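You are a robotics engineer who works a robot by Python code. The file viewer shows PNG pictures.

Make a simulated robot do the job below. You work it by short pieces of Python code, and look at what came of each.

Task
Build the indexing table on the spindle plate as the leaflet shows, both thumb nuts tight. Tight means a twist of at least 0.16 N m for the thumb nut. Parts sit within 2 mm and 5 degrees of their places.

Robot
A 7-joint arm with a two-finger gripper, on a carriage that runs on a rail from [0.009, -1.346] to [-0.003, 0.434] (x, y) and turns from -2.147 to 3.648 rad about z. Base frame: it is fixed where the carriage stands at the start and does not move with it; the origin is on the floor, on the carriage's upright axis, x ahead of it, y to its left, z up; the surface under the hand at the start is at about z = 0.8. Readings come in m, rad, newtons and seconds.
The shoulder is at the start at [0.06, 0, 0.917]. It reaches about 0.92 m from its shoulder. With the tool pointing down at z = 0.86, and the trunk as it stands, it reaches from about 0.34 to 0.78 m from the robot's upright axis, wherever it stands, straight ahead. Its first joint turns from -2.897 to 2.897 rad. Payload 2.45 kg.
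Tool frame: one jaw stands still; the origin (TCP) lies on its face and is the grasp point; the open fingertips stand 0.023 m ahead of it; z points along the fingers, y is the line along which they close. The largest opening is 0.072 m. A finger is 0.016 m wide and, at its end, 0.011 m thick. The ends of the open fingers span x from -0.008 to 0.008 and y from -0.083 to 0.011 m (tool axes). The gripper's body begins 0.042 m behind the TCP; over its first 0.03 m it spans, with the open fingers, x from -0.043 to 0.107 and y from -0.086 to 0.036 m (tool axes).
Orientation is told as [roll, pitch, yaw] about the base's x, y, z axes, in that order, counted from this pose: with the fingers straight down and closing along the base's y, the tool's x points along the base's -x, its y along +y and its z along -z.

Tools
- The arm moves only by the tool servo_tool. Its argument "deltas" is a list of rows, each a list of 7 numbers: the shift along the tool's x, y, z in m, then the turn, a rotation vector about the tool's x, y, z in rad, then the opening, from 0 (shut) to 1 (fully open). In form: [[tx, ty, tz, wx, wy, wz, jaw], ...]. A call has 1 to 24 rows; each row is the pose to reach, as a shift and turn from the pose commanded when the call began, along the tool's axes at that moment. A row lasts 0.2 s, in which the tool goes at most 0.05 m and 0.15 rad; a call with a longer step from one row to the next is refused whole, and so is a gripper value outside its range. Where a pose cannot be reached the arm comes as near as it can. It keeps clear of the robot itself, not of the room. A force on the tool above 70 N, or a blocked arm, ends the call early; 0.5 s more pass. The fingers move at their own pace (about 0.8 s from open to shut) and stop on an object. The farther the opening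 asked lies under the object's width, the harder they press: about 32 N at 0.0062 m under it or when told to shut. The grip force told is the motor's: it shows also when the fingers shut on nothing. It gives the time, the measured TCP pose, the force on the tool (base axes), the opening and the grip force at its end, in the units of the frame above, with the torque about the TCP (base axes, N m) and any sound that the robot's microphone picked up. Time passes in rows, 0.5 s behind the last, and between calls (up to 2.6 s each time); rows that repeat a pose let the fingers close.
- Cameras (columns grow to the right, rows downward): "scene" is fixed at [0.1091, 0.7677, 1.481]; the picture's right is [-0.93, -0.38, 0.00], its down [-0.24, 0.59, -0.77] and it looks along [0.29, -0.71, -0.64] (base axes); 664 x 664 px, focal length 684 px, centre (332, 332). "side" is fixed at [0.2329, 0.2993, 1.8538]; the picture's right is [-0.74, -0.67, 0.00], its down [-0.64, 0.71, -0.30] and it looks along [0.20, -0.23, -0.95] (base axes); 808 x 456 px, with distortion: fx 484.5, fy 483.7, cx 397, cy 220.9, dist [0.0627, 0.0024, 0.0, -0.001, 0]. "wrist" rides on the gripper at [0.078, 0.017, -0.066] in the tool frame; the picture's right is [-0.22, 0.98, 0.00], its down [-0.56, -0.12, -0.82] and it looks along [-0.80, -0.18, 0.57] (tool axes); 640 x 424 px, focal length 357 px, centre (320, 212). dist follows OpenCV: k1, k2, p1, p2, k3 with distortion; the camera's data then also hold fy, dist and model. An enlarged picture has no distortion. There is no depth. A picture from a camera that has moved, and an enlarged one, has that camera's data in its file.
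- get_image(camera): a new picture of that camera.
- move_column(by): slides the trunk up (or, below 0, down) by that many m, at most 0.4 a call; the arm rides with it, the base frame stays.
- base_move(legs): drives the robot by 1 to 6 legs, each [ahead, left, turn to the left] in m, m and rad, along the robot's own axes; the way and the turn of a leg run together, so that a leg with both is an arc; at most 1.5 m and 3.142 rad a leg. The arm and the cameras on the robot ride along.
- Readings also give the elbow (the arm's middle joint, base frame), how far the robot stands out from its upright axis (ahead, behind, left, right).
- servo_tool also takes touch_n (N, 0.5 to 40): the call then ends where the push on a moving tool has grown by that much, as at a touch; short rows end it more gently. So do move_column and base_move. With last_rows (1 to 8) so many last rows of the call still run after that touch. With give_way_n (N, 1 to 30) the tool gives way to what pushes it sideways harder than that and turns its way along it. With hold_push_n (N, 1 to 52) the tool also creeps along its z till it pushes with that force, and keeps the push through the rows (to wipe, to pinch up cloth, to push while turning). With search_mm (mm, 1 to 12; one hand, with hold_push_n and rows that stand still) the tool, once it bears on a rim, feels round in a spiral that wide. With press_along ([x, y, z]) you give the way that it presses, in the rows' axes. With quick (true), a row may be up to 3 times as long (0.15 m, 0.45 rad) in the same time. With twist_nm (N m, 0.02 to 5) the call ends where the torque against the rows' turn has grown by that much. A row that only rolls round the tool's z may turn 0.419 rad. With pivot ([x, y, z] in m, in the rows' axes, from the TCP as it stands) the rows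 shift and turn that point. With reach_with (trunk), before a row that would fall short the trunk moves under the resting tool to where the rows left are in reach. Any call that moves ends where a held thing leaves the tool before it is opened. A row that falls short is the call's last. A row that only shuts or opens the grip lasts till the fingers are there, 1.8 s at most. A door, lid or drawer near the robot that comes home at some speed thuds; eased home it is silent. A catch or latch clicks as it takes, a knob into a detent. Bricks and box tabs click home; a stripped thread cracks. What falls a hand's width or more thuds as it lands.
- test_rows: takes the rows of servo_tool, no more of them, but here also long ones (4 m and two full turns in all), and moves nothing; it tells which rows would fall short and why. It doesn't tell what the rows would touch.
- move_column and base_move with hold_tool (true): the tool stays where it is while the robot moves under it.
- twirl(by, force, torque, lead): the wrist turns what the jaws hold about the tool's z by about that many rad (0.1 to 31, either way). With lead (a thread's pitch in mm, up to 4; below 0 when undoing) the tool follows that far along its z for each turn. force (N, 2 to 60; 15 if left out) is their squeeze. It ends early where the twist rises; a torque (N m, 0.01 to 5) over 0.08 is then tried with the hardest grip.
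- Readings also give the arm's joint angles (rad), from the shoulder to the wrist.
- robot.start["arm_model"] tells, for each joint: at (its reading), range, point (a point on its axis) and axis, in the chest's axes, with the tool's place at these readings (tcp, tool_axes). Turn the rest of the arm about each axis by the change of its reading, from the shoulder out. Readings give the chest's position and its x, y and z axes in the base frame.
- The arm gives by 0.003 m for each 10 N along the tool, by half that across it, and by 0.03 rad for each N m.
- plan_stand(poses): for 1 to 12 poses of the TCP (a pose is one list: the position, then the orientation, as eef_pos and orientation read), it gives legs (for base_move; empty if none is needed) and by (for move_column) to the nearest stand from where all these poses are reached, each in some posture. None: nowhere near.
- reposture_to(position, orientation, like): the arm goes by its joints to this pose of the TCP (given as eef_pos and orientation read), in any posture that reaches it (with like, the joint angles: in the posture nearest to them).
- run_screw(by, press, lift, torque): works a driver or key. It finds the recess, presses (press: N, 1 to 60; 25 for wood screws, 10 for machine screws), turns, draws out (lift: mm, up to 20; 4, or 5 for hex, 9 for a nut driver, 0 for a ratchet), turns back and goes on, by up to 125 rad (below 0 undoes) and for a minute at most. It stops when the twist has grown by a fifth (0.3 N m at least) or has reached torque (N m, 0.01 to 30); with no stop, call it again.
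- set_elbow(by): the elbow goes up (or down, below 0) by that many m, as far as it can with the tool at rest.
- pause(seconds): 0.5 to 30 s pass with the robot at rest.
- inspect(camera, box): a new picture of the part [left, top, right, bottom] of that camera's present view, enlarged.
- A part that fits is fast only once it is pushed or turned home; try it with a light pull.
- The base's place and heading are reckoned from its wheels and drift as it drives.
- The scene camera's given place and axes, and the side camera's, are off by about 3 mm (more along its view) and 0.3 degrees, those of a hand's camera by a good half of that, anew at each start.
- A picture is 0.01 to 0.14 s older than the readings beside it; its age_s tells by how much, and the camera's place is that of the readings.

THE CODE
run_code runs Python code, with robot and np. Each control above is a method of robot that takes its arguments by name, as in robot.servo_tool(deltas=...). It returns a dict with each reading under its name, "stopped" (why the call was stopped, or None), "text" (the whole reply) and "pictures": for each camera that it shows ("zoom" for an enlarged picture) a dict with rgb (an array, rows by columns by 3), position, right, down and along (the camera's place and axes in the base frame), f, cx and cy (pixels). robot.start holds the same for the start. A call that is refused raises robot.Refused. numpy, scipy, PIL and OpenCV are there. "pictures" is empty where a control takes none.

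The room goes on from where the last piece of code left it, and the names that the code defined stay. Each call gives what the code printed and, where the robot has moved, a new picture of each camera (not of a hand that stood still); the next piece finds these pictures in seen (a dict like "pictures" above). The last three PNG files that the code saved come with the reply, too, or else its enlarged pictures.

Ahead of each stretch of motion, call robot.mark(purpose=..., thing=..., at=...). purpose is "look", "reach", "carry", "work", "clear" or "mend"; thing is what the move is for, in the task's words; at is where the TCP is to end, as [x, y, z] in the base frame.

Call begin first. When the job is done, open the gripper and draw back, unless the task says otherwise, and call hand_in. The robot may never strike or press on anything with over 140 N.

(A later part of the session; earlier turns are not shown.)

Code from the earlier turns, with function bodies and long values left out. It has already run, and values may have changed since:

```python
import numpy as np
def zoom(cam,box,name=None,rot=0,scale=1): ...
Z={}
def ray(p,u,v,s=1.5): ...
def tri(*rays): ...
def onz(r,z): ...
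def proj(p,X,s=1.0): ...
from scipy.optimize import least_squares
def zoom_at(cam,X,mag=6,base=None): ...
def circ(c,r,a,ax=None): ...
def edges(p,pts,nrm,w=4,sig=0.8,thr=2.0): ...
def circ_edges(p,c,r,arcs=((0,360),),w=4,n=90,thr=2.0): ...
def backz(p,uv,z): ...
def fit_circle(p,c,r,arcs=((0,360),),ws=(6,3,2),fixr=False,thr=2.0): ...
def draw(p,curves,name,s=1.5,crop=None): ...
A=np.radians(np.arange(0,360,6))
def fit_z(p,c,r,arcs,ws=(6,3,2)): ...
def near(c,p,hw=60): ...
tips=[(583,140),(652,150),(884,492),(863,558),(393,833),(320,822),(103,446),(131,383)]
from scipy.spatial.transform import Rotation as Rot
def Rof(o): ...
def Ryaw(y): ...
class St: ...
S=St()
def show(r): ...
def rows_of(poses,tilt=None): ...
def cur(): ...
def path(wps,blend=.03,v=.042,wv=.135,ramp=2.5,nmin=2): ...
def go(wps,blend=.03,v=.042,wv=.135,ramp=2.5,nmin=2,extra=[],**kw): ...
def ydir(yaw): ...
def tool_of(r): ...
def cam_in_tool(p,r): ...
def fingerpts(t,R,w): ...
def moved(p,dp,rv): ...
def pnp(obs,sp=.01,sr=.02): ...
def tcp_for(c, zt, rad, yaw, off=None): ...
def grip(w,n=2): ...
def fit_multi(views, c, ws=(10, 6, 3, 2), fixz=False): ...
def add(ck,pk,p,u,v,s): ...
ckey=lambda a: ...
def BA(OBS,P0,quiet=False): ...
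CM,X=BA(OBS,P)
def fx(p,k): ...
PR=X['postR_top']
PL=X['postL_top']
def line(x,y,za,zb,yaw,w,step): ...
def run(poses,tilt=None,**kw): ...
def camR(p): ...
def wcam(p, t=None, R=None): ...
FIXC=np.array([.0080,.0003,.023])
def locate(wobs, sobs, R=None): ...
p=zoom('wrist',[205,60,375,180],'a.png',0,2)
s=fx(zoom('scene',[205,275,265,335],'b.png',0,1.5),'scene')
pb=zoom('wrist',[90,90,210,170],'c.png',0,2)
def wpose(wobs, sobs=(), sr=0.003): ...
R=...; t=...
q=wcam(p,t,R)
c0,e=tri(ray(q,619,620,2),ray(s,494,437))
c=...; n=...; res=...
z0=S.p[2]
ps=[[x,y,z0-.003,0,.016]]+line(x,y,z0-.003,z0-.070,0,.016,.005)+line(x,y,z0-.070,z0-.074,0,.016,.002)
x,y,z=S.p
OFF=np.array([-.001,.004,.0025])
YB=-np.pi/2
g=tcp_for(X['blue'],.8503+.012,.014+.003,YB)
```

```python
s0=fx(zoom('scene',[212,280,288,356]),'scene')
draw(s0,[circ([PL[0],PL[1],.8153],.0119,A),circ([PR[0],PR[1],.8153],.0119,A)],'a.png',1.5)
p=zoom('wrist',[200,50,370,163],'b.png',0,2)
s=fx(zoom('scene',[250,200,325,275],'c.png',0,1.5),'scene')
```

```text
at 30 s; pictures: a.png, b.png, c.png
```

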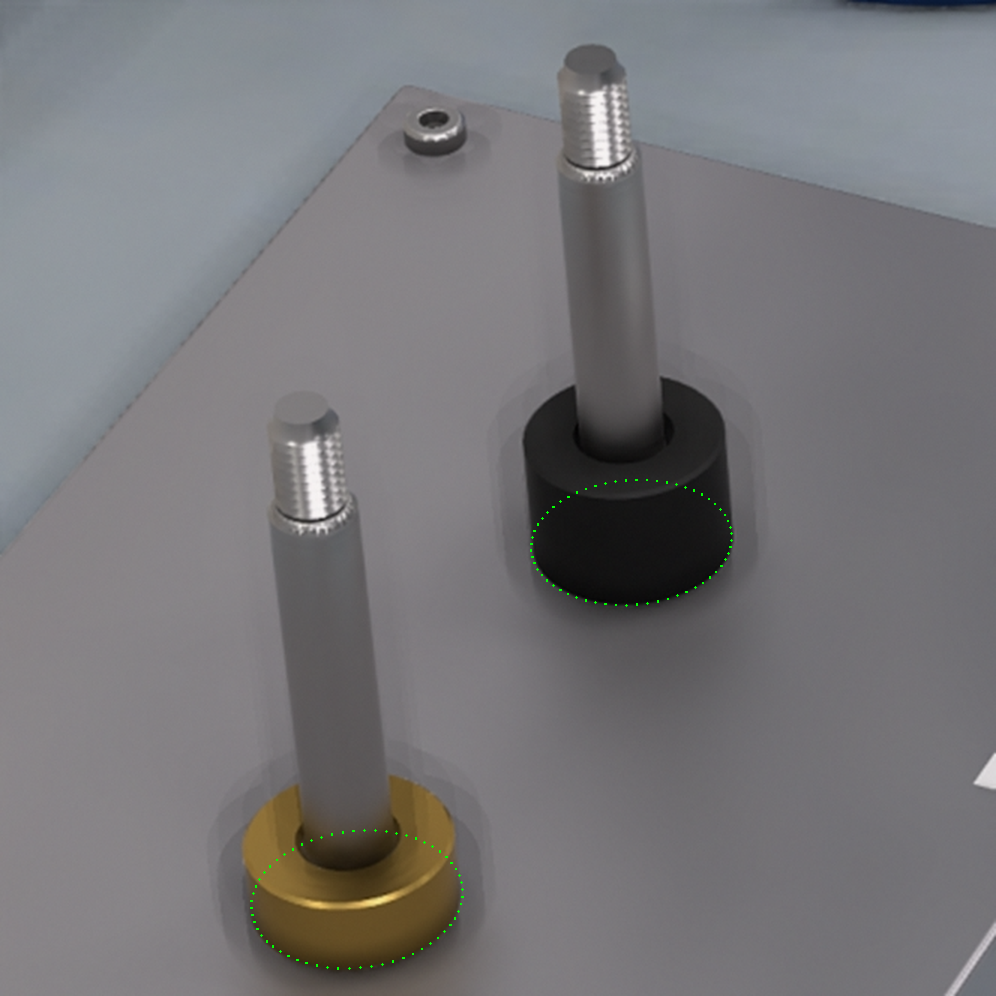

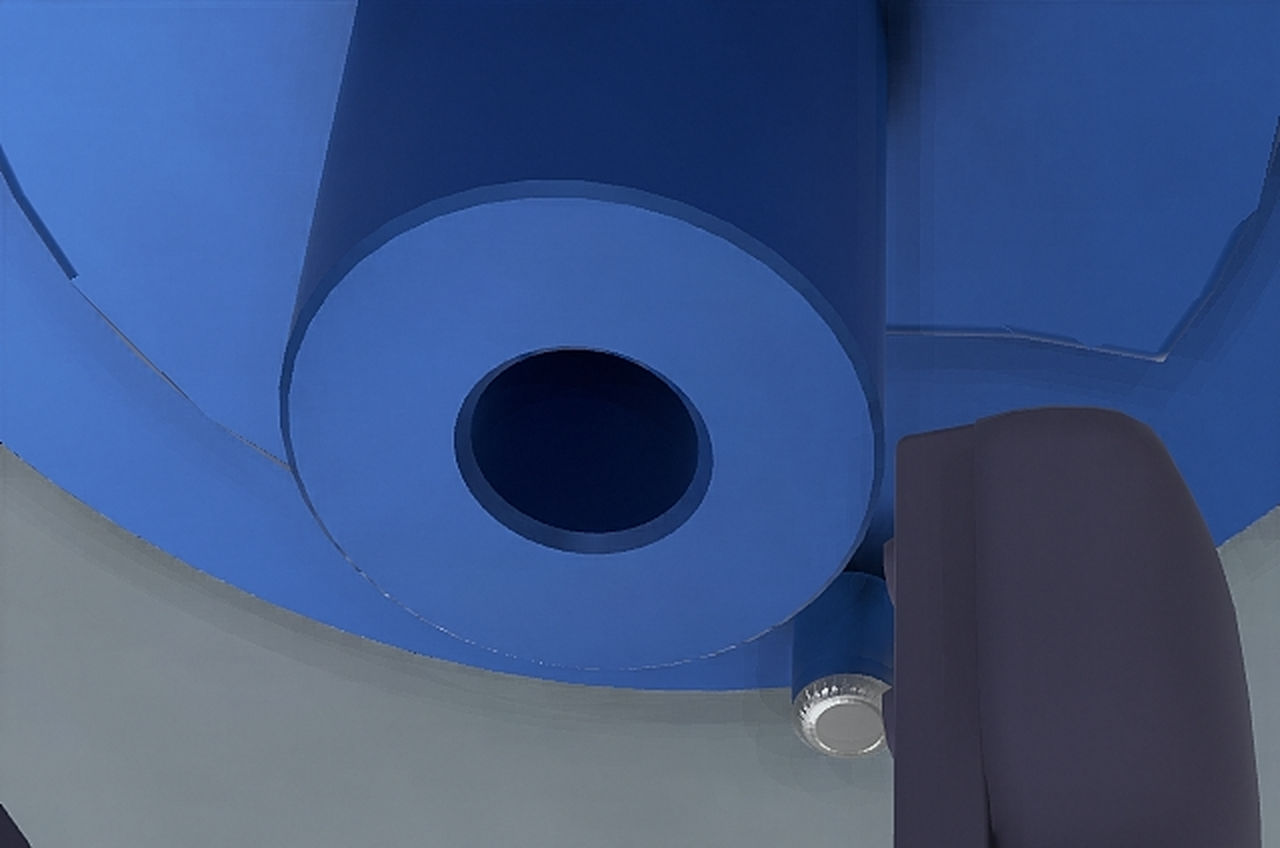

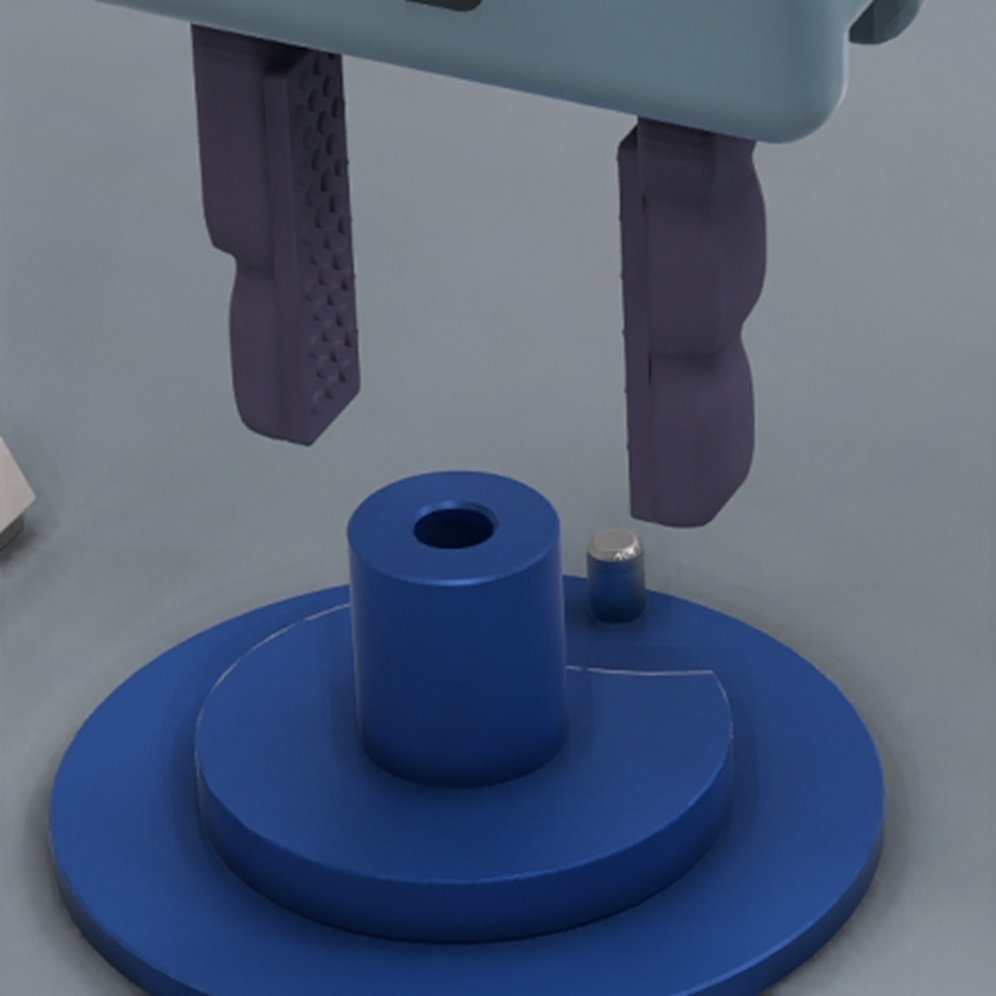

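```python
t,R=wpose([(p,X['blue'],584,450,2),(p,X['pin'],849,728,2)],[(s,FIXC,311,445,1.5),(s,[-.008,.0003,.023],360,390,1.5),(s,[.008,-.045,.023],632,516,1.5)])
print('hub in tool',R.T@(X['blue']-t)*1000)
# blue dimensions
b=X['blue'];print(fit_multi([(s,-.0405,.0553,((30,180),))],b,fixz=False))
for nm,r_,z_ in(('disc top',.0553,.8098),('disc bottom',.0553,.804),('lock top',.0355,.8195),('lock bottom',.0355,.810),('hub base',.014,.8195)):
    print(nm,fit_z(s,[b[0],b[1],z_],r_,((70,150),),ws=(4,3,2)))
print(robot.test_rows(deltas=rows_of([[.583,-.1436,.846,YB,.02],[.583,-.1436,.95,YB,.02],[.55,-.02,.95,0,.02],[.513,.106,.95,np.pi/2,.02],[.513,.106,.865,np.pi/2,.02]]))['text'])
```

```text
tcp [ 0.5847 -0.1402  0.8858] off [-1.7165  3.3857  3.0328] rot [0.002  0.0002 0.0022] res [0.05 0.07 0.13 0.29 0.21]
hub in tool [  0.5797 -16.2754  35.5149]
(array([ 0.5664, -0.1352,  0.8521]), 2.67054517065074e-05, [27])
disc top (np.float64(0.8091584621973861), 3.6215544452211645e-12, 1)
numpy/_core/fromnumeric.py:3860: RuntimeWarning: Mean of empty slice.
  return _methods._mean(a, axis=axis, dtype=dtype,
numpy/_core/_methods.py:144: RuntimeWarning: invalid value encountered in scalar divide
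  ret = ret.dtype.type(ret / rcount)
disc bottom (np.float64(0.804), nan, 0)
lock top (np.float64(0.8185151510896224), 9.058818837798938e-05, 20)
lock bottom (np.float64(0.8096654557176252), 3.076631623934872e-05, 9)
hub base (np.float64(0.8189010619276973), 5.509546117669732e-05, 20)
every row is in reach
at 30 s; pictures: scene, wrist, side
```

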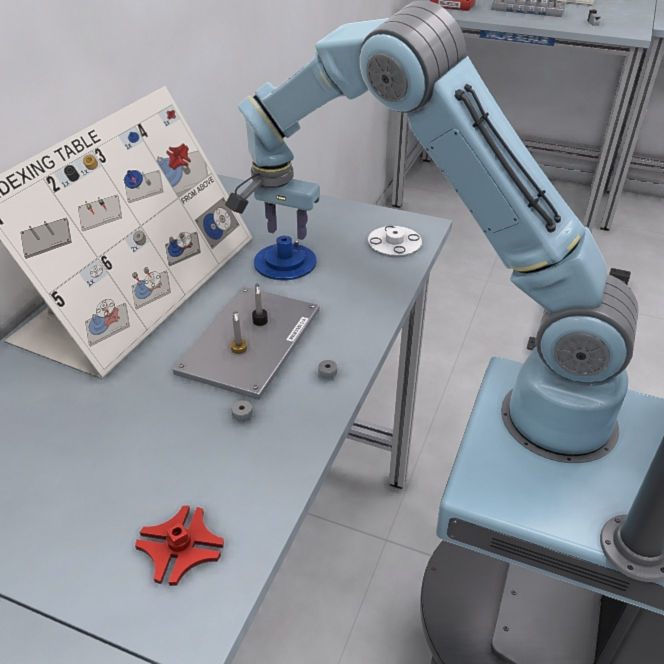

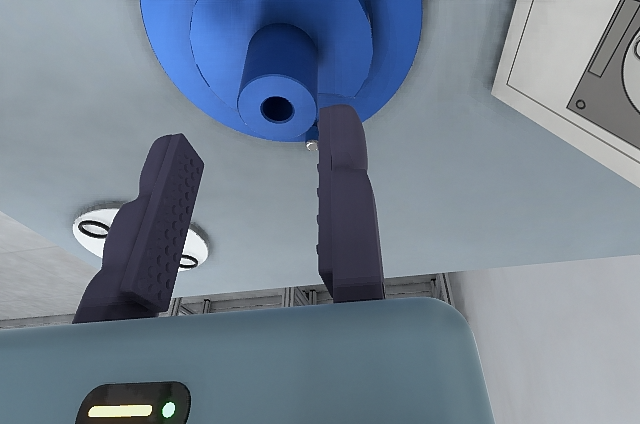

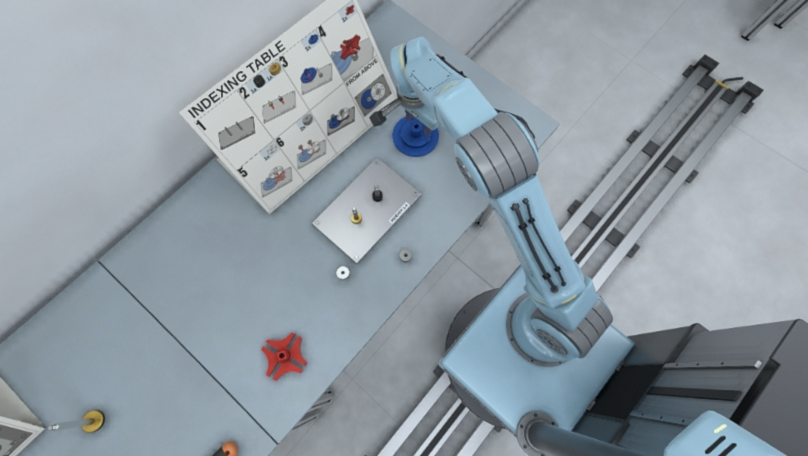

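```python
g=np.array([S.p[0]-.0013,S.p[1]+.0006,.8463])
r=go([[g[0],g[1],g[2]+.02,YB,.041],[*g,YB,.038]],blend=.005,v=.018,ramp=1.5,extra=[[*g,YB,.020]]*2)
def resample(ps,n):
    ps=np.array([cur()]+ps);from scipy.interpolate import PchipInterpolator as PI
    return PI(np.linspace(0,1,len(ps)),ps)(np.linspace(0,1,n+1)[1:])
if r['stopped'] is None and .024<r['gripper_width']<.030:
    YP=YB+np.radians(179.7)
    h=tcp_for(PL,0,.0136,YP,off=np.array([-.0015,.0038,.003]));h[2]=.9365;print(h)
    robot.mark(purpose='carry',thing='blue driver',at=[h[0],h[1],.867])
    ps=resample(path([[g[0],g[1],.955,YB,.02],[h[0],h[1],.962,YB,.02],[*h,YB,.02]],blend=.045,v=.02,ramp=3),24)
    vel=np.r_[0,.5,.9,np.ones(19),.85,.35];yy=YB+(YP-YB)*np.cumsum(vel)/vel.sum();print(np.diff(yy).max())
    ps[:,3]=yy;r=run([list(a) for a in ps])
```

```text
rows 6
t 32.8 stop None | pos [0.5841, -0.1432, 0.8474] ori [0.003, 0.0, -1.57] F [-1.0, 0.4, -1.0] M [-0.02, 0.04, -0.02] w 0.0274 g 31.3
   cmd [ 0.5852 -0.143   0.8463] -1.5708 meas-cmd mm [-1.1 -0.2  1.1] q [0.026, 0.679, -0.365, 1.651, 0.031, 1.011, 0.787]
[0.5138 0.1062 0.9365]
0.14520169749230627
t 38.1 stop None | pos [0.5139, 0.1063, 0.936] ori [0.002, 0.003, 1.565] F [0.3, 0.4, -3.0] M [0.01, 0.04, 0.04] w 0.0274 g 31.9
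   cmd [0.5138 0.1062 0.9365] 1.5656 meas-cmd mm [ 0.1  0.1 -0.5] q [0.066, 0.394, 0.387, 1.838, -0.482, 1.108, -1.461]
at 38 s; pictures: scene, wrist, side
```

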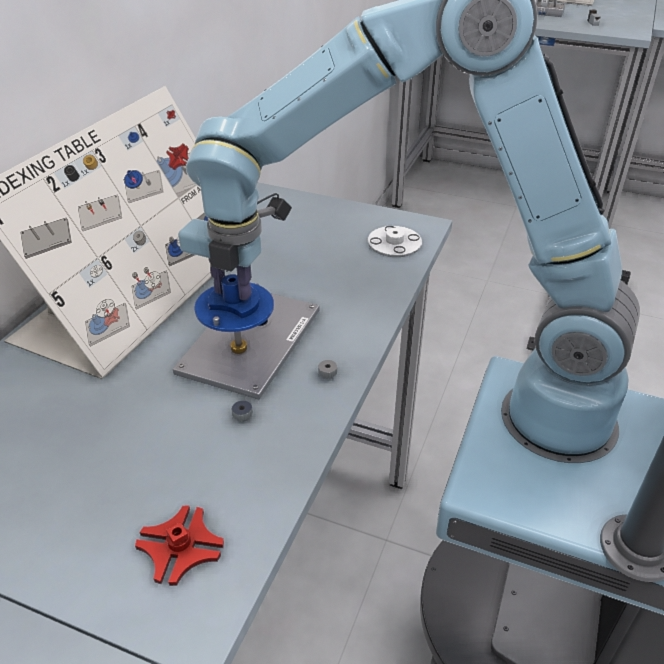

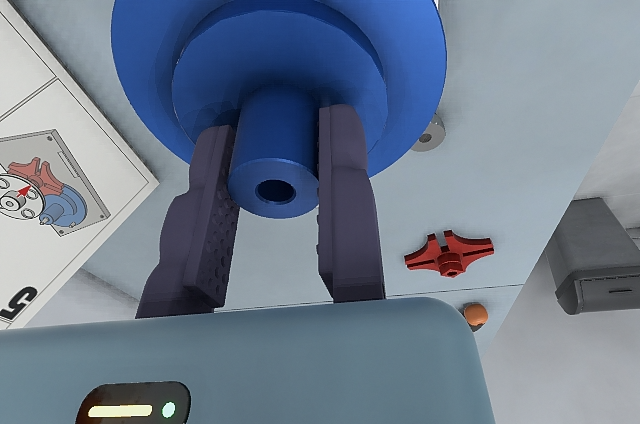

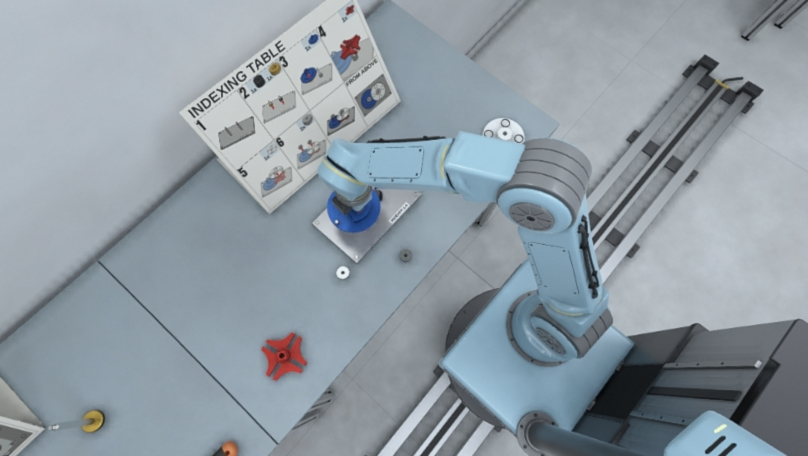

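```python
s=fx(zoom('scene',[185,262,285,362],'a.png',0,1.5),'scene')
d=fx(zoom('side',[295,180,415,247],'b.png',0,1.5),'side')
```

```text
at 38 s; pictures: a.png, b.png
```

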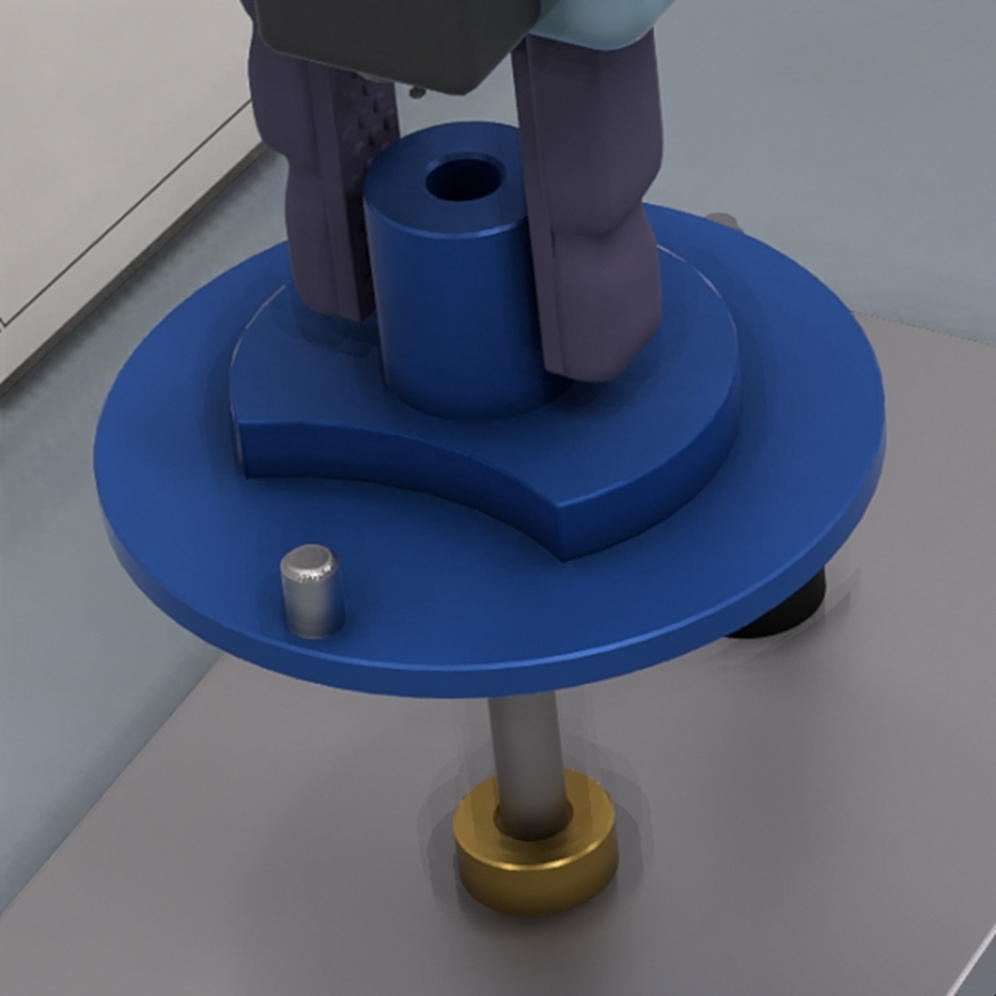

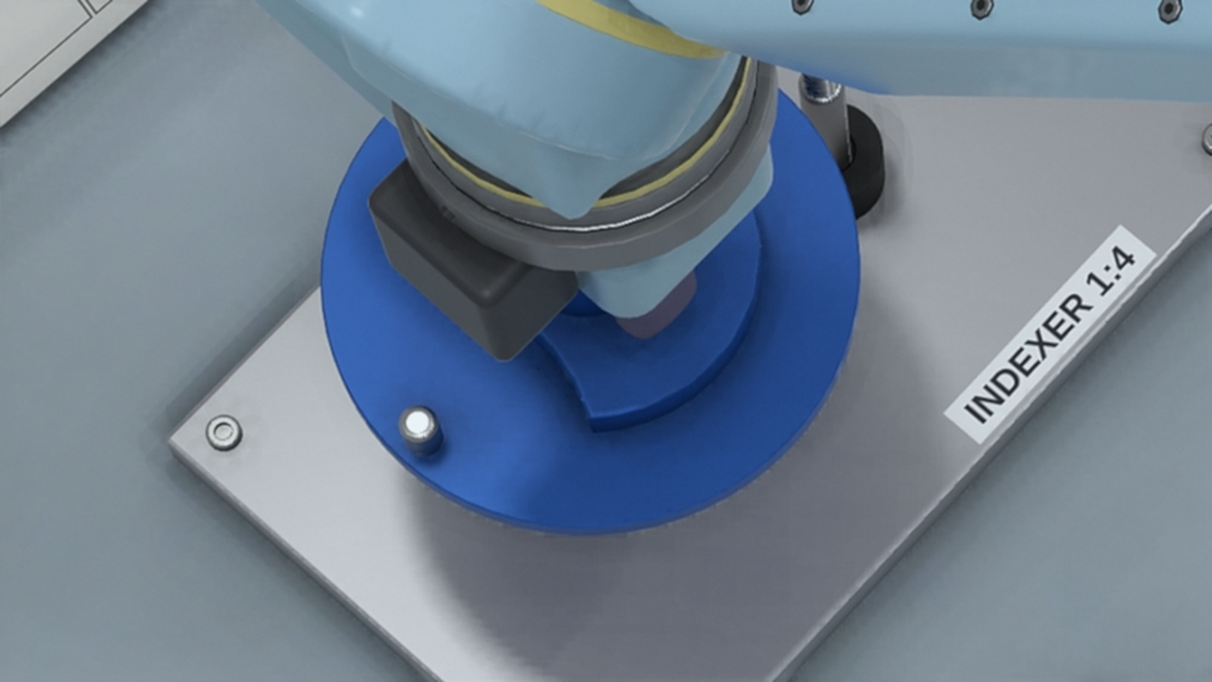

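```python
pin,e=tri(ray(s,309.5,556),ray(d,418,422));print('pin',pin,e)
hub=onz(ray(s,464,176.5),pin[2]+(X['blue'][2]-X['pin'][2]));print('hub',hub,(hub-PL)*1000)
c0=hub-[0,0,.0410]
c,res,n=fit_multi([(s,0,.0553,((-20,40),(200,280))),(s,-.0055,.0553,((60,190),)),(d,0,.0553,((10,70),(190,240))),(d,-.0055,.0553,((100,180),))],c0,ws=(8,5,3,2));print(c,res,n,'offset mm',(c-PL)*1000)
print('pin angle',np.degrees(np.arctan2(*(pin-c)[1::-1])),np.hypot(*(pin-c)[:2]),'want',np.degrees(np.arctan2(*(PL-PR)[1::-1])))
draw(s,[circ(c,.0553,A),circ(c-[0,0,.0055],.0553,A),circ(c+[0,0,.041],.0139,A),circ(c+[0,0,.009],.0355,A)],'a.png',1.5)
draw(d,[circ(c,.0553,A),circ(c-[0,0,.0055],.0553,A),circ(c+[0,0,.009],.0355,A),circ(X['s_farL'],.003,A)],'b.png',1.5)
```

```text
pin [0.5261 0.1583 0.9092] [5.285140068734344e-05, 5.285140068724356e-05]
hub [0.5261 0.1093 0.9399] [ 0.2492 -0.591  53.9456]
[0.526  0.1094 0.8981] 7.783738398150358e-05 [41, 44, 31, 27] offset mm [ 0.1566 -0.4478 12.1014]
pin angle 89.86249603115523 0.04882788690745501 want 90.4242249460035
at 38 s; pictures: a.png, b.png
```

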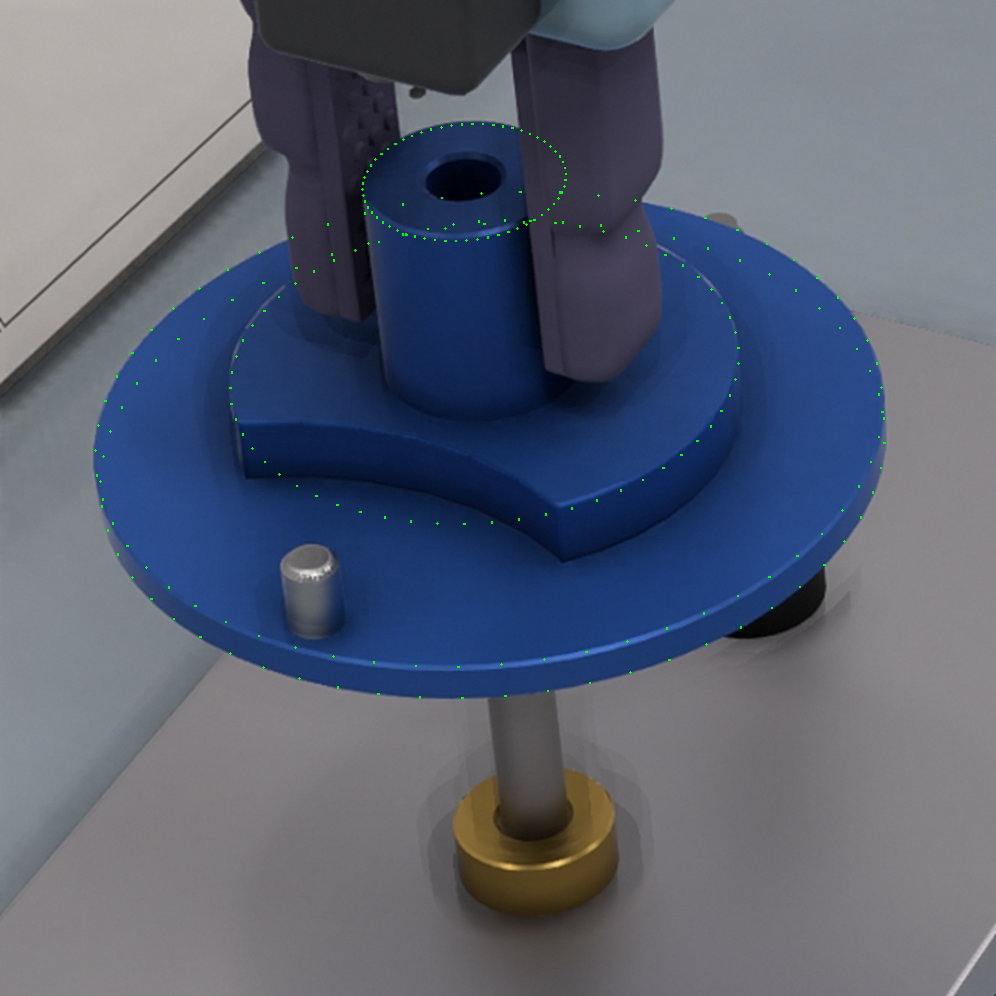

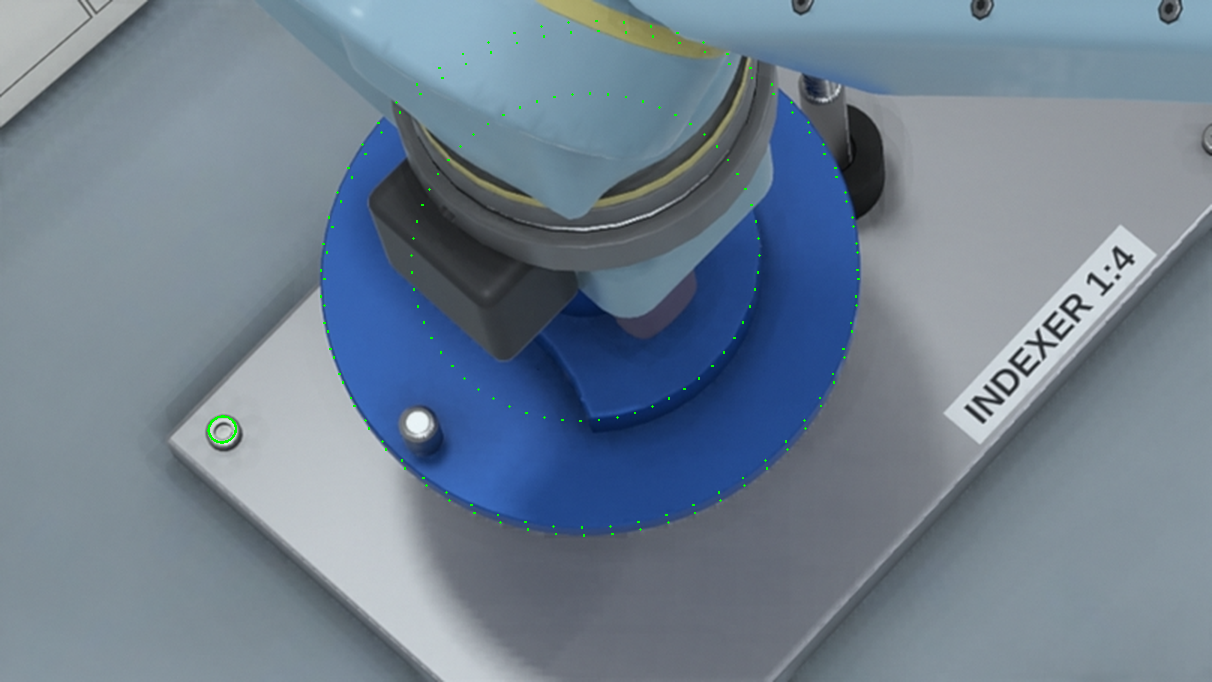

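```python
x,y=S.p[0]-.0002,S.p[1]+.0005;z0=S.p[2];YP=S.yaw+.009
ps=[[x,y,z0-.003,YP,.02]]+line(x,y,z0-.003,z0-.065,YP,.02,.005)+line(x,y,z0-.065,z0-.073,YP,.02,.002)
r=run(ps,touch_n=10)
```

```text
t 42.6 stop stopped in row 19: the force on the tool changed by as much as was asked; the commanded pose now lies on the row's line, as far along as the tool got | pos [0.5133, 0.1078, 0.8687] ori [0.004, 0.001, 1.572] F [0.9, 0.2, -2.6] M [-0.01, 0.03, -0.01] w 0.0274 g 31.4
   cmd [0.5136 0.1067 0.8687] 1.5746 meas-cmd mm [-0.3  1.1  0. ] q [0.04, 0.492, 0.361, 1.922, -0.48, 0.901, -1.351]
at 43 s; pictures: scene, wrist, side
```

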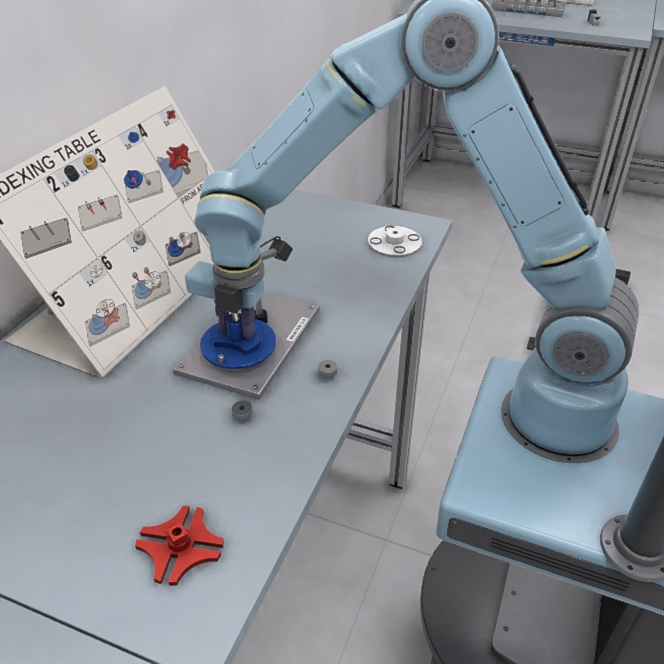

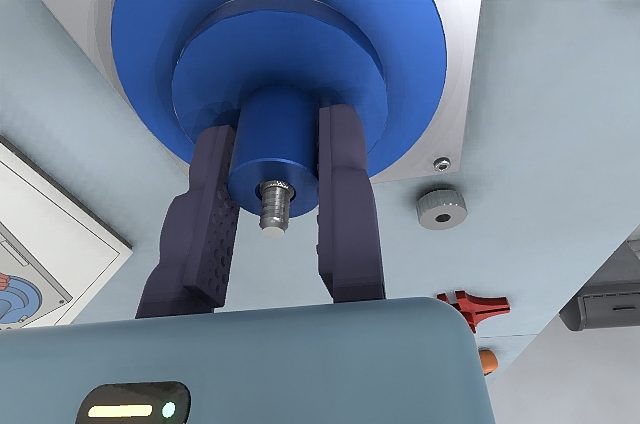

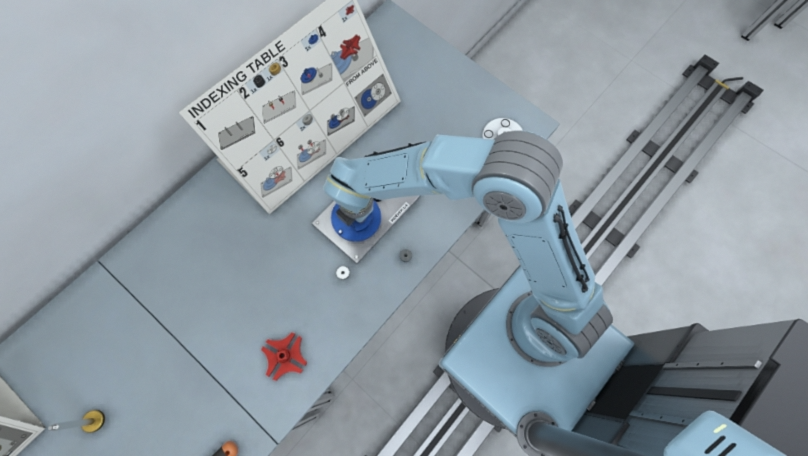

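```python
s=fx(zoom('scene',[190,295,290,395],'a.png',0,1.5),'scene')
d=fx(zoom('side',[295,190,415,257],'b.png',0,1.5),'side')
c,res,n=fit_multi([(s,0,.0553,((-20,40),(200,250))),(s,-.0055,.0553,((60,190),)),(d,0,.0553,((10,70),(190,240))),(d,-.0055,.0553,((100,180),))],[PL[0],PL[1],.830],ws=(8,5,3,2));print(c,res,n,'offset mm',(c-PL)*1000)
pr=fx(Z['sc_red'],'scene')
T=np.array([onz(ray(pr,u,v),.8103) for u,v in tips]);cr=T.mean(0);M=(T[0::2]+T[1::2])/2-cr;print(cr,np.degrees(np.arctan2(M[:,1],M[:,0]))%90)
outer=np.array([onz(ray(pr,u,v),.8103) for u,v in [(519,142),(707,167),(891,434),(832,615),(466,831),(258,799),(90,504),(166,331)]]);print(np.hypot(*(outer-cr)[:,:2].T),(np.degrees(np.arctan2(*(outer-cr)[:,1::-1].T))-13+45)%90-45)
for uv in[(678,635),(257,640),(395,272),(752,358)]: print(np.hypot(*(onz(ray(pr,*uv),.8103)-cr)[:2]))
```

```text
[0.526  0.1102 0.8307] 0.0001157125083151439 [34, 44, 28, 23] offset mm [  0.0965   0.291  -55.2492]
[0.434  0.4236 0.8103] [12.9327 13.1089 13.094  13.0451]
[0.049  0.0492 0.0491 0.0491 0.0491 0.0491 0.0492 0.0491] [ 15.0652 -14.8369  15.2227 -15.0676  15.3463 -15.023   15.0062 -14.8078]
0.034978307080752516
0.03408016674664938
0.03370016362546756
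0.03398968212896349
at 43 s; pictures: a.png, b.png
```

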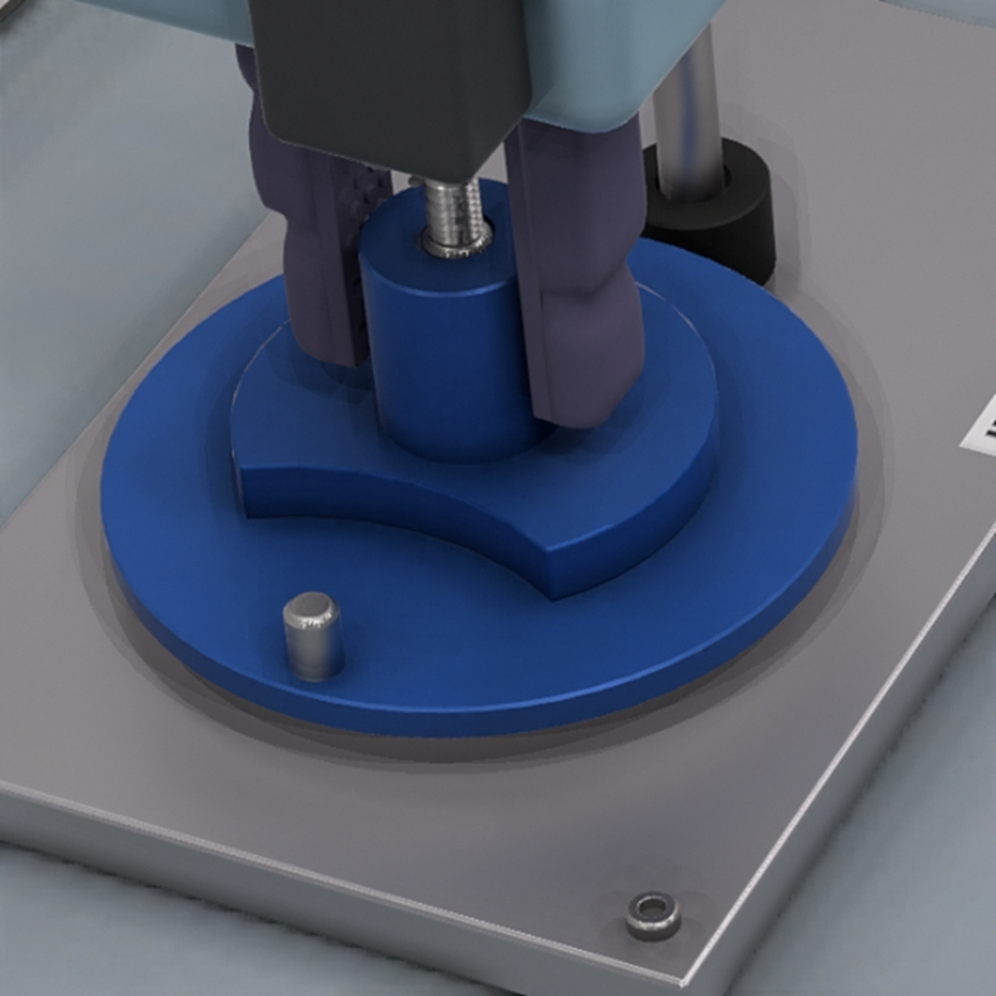

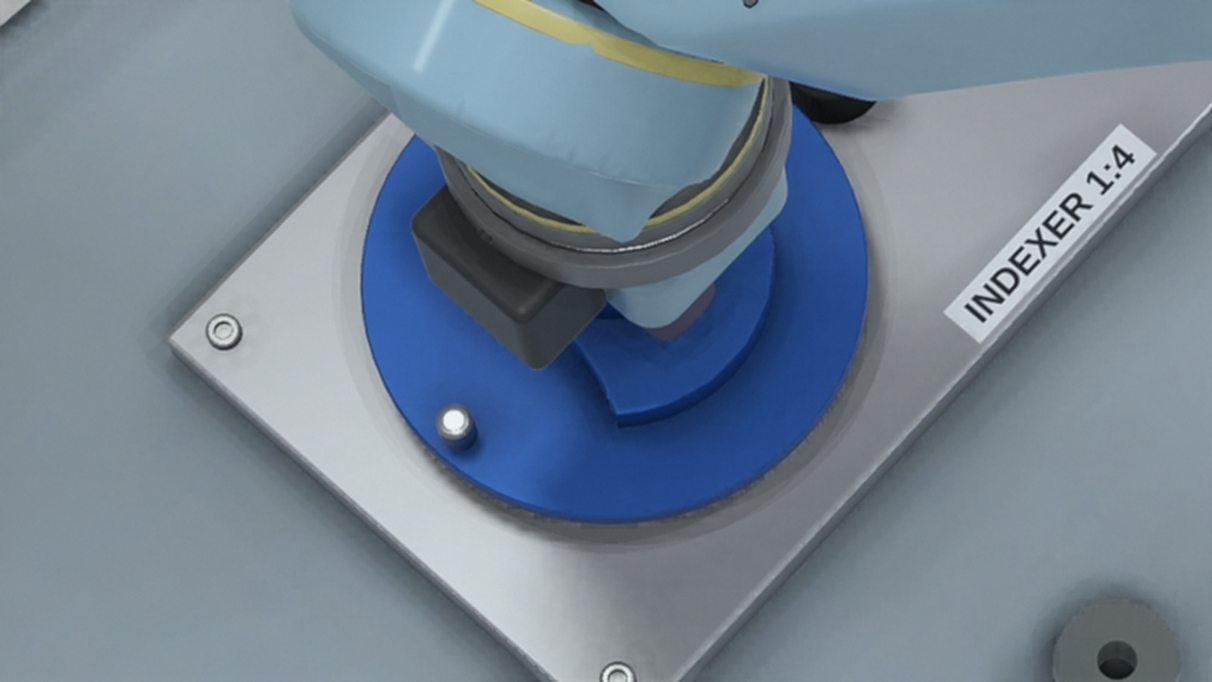

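```python
pin,e=tri(ray(s,311,604),ray(d,454.5,419));print('pin angle',np.degrees(np.arctan2(*(pin-PL)[1::-1])),e)
x,y,z=S.p;yw=S.yaw
robot.mark(purpose='clear',thing='blue driver',at=[x,y,.92])
r=run([[x-.0005,y,z,yw,.040],[x-.0015,y,z+.002,yw,.040]]+[[x-.002,y,z+d_,yw,.040] for d_ in(.014,.042)])
YR=np.radians(58.05);X['red'][:2]=[.4341,.4236]
g=tcp_for(X['red'],.8302+.012,.00865+.004,YR,off=np.array([-.0025,.002,.001]));print(g)
robot.mark(purpose='reach',thing='red wheel',at=[g[0],g[1],.845])
r=go([[x-.003,y+.004,.938,yw-.02,.04],[g[0]+.004,g[1]-.015,.92,YR+.02,.034],[*g,YR,.034]],blend=.035)
```

```text
pin angle 90.01824602497858 [8.923427573984174e-06, 8.923427574152957e-06]
t 44.1 stop None | pos [0.5096, 0.1082, 0.9115] ori [0.002, 0.001, 1.572] F [0.1, 0.0, -0.2] M [0.05, -0.03, -0.04] w 0.04 g 0.1
   cmd [0.5116 0.1067 0.9107] 1.5746 meas-cmd mm [-2.   1.5  0.8] q [0.059, 0.422, 0.384, 1.883, -0.476, 1.023, -1.421]
[0.4259 0.4283 0.8642]
rows 12
t 47.0 stop None | pos [0.4249, 0.4284, 0.8631] ori [-0.001, 0.005, 1.014] F [-0.2, -0.2, -0.1] M [-0.02, 0.03, -0.01] w 0.0335 g 0.2
   cmd [0.4259 0.4283 0.8642] 1.0132 meas-cmd mm [-1.   0.1 -1.1] q [-0.675, 0.691, 0.297, 1.546, -0.531, 1.107, -0.269]
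at 47 s; pictures: scene, wrist, side
```

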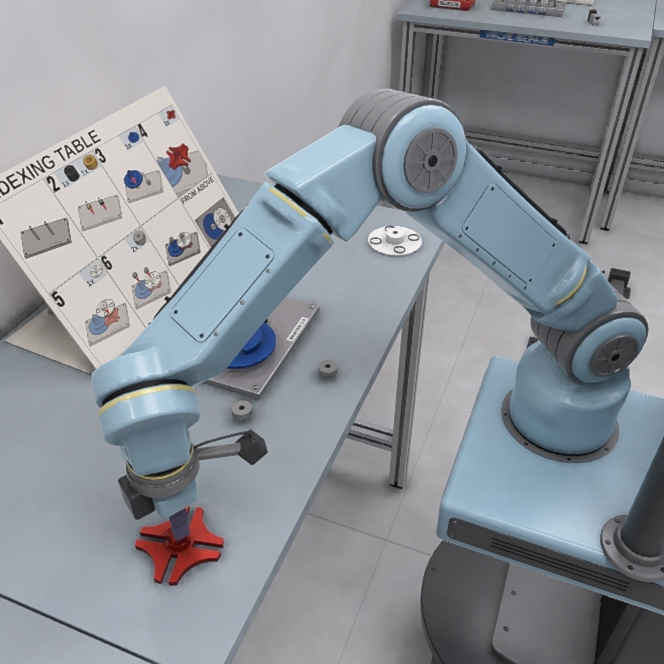

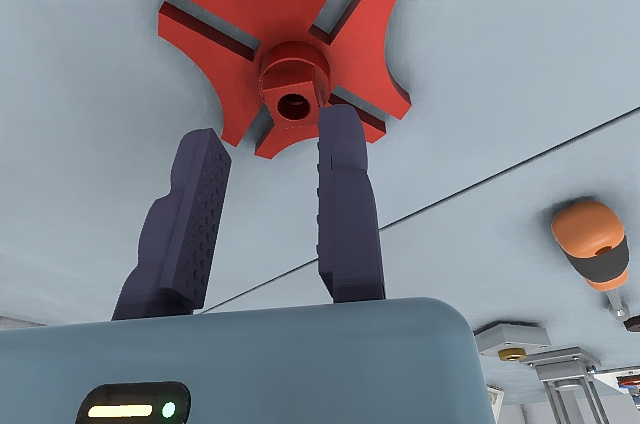

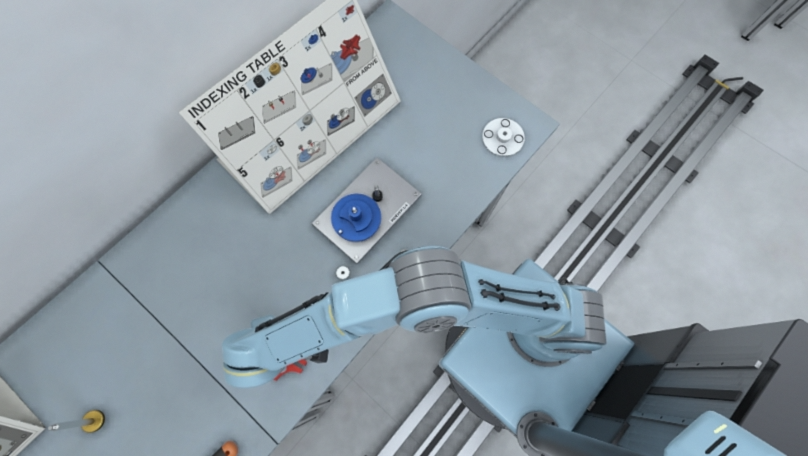

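```python
p=zoom('wrist',[150,0,420,179],'a.png',0,2)
s=fx(zoom('scene',[130,490,230,590],'b.png',0,1.5),'scene')
d=fx(zoom('side',[295,180,415,247],'c.png',0,1.5),'side')
```

```text
at 47 s; pictures: a.png, b.png, c.png
```

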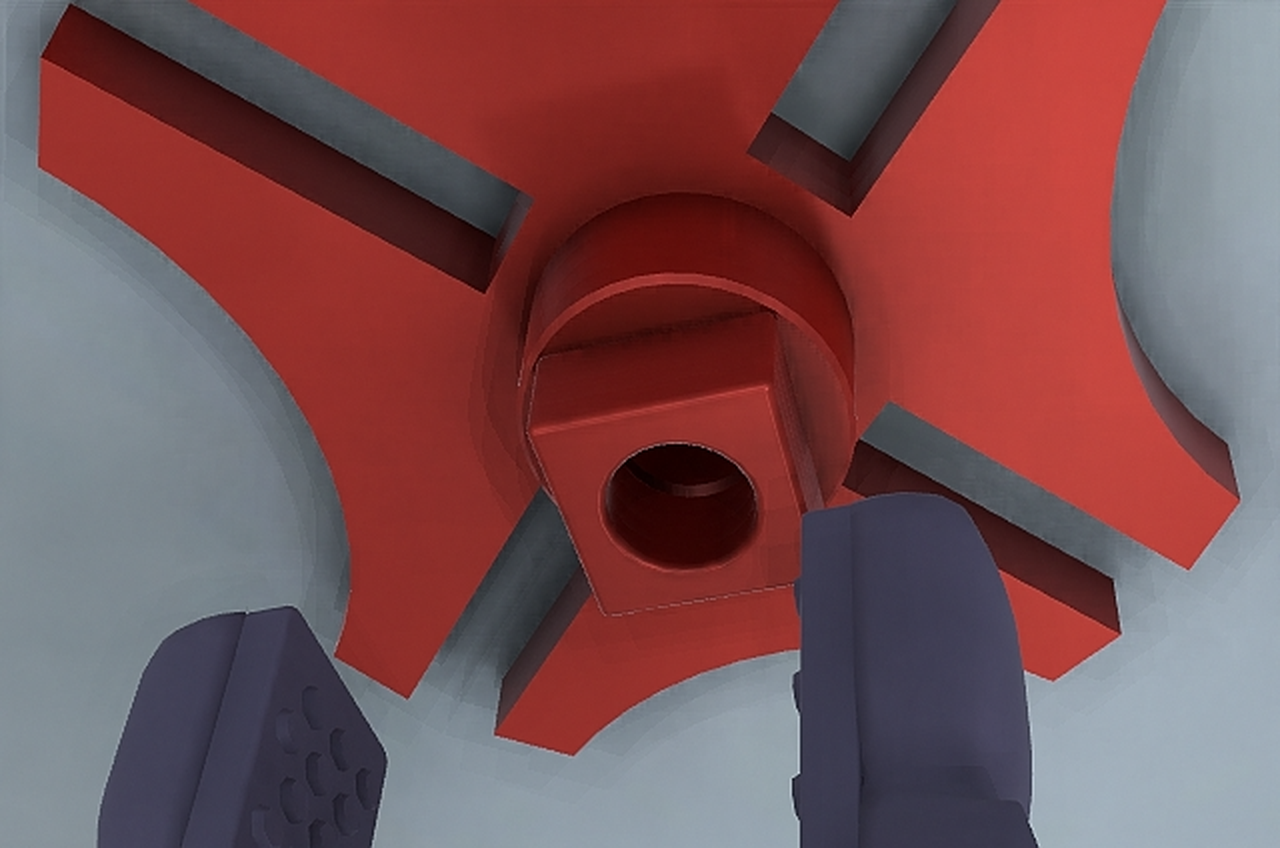

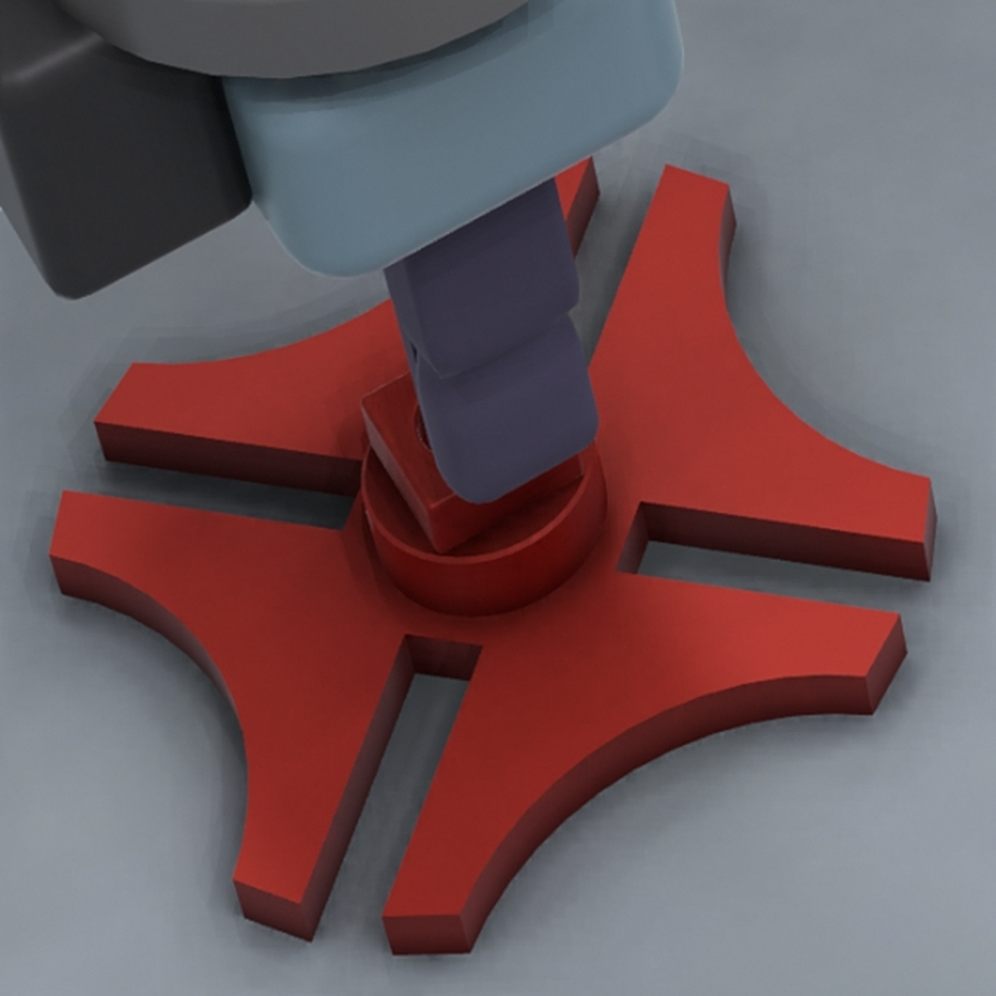

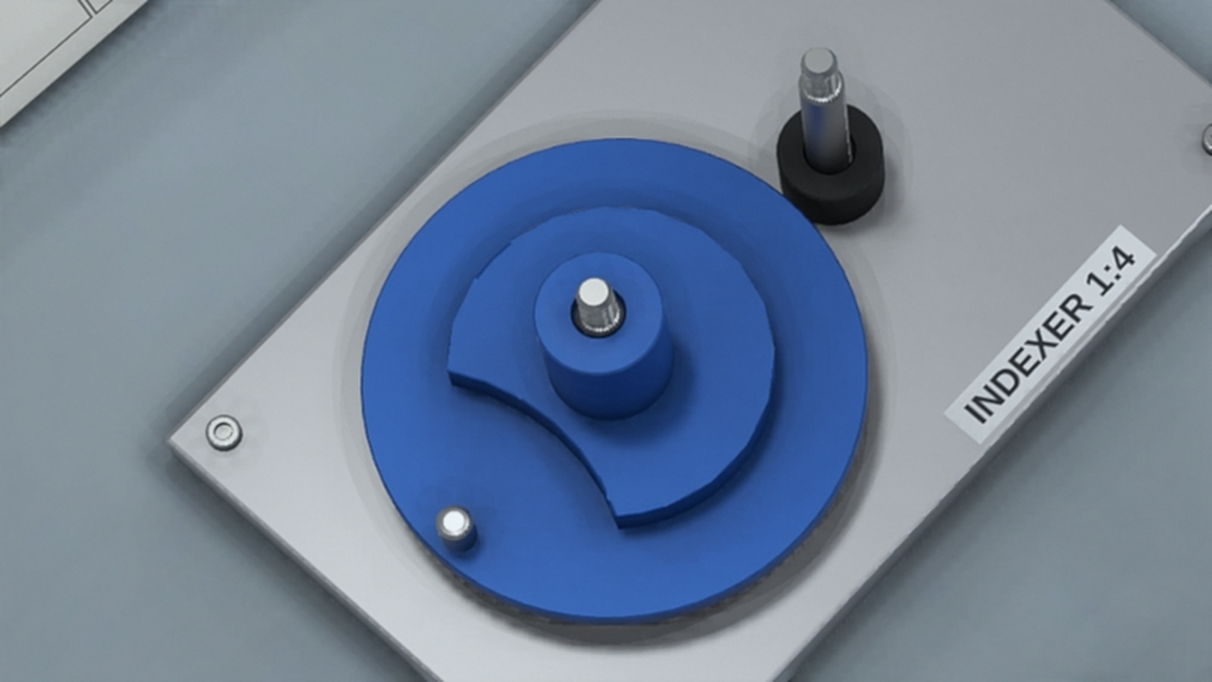

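```python
ha=np.mean(abs((np.degrees(np.arctan2(*(T-cr)[:,1::-1].T))-13.05+45)%90-45));print(ha)
def rp(a,c=cr,z=.8103): return np.array([c[0]+.0491*np.cos(np.radians(a)),c[1]+.0491*np.sin(np.radians(a)),z])
a0=13.05
wo=[(p,rp(a0-90+ha),41,57,2),(p,rp(a0-90+15.05),39,165,2),(p,rp(a0-ha),410,698,2),(p,rp(a0-15.05),335,655,2),(p,rp(a0+ha),495,735,2),(p,rp(a0+15.05),573,756,2),(p,rp(a0+90-ha),1120,634,2),(p,rp(a0+90-15.05),1053,681,2),(p,rp(a0+90+ha),1188,570,2),(p,rp(a0+90+15.05),1240,499,2),(p,X['red'],681,507,2)]
t,R=wpose(wo,sr=.006);print('square top in tool',R.T@(X['red']-t)*1000)
q=wcam(p,t,R);sq=np.array([onz(ray(q,u,v_,2),.8302) for u,v_ in[(528,432),(770,385),(607,617)]]);print(np.linalg.norm(sq[0]-sq[1]),np.linalg.norm(sq[0]-sq[2]),np.degrees(np.arctan2(*(sq[1]-sq[0])[1::-1])),np.degrees(np.arctan2(*(sq[2]-sq[0])[1::-1])))
print('round hub top z',fit_z(q,[cr[0],cr[1],.822],.0125,((190,290),),ws=(6,3,2)))
pin=onz(ray(d,454.5,520),.8409);print('pin',pin,np.degrees(np.arctan2(*(pin-PL)[1::-1])))
```

```text
5.383609725473455
tcp [0.4248 0.4293 0.8667] off [-1.0775  1.0026  2.535 ] rot [-0.0061  0.0008 -0.0005] res [0.14 0.03 0.14 0.12 0.1  0.11 0.05 0.03 0.1  0.05 0.14]
square top in tool [ -0.3015 -10.8226  36.5488]
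0.017427093478439293 0.017364454320531995 148.0830778291528 58.53919234406955
round hub top z (np.float64(0.8217737016894431), 3.3464219093386205e-05, 25)
pin [0.526  0.1586 0.8409] 89.79943778153506
at 47 s; pictures: none, as the robot has not moved
```

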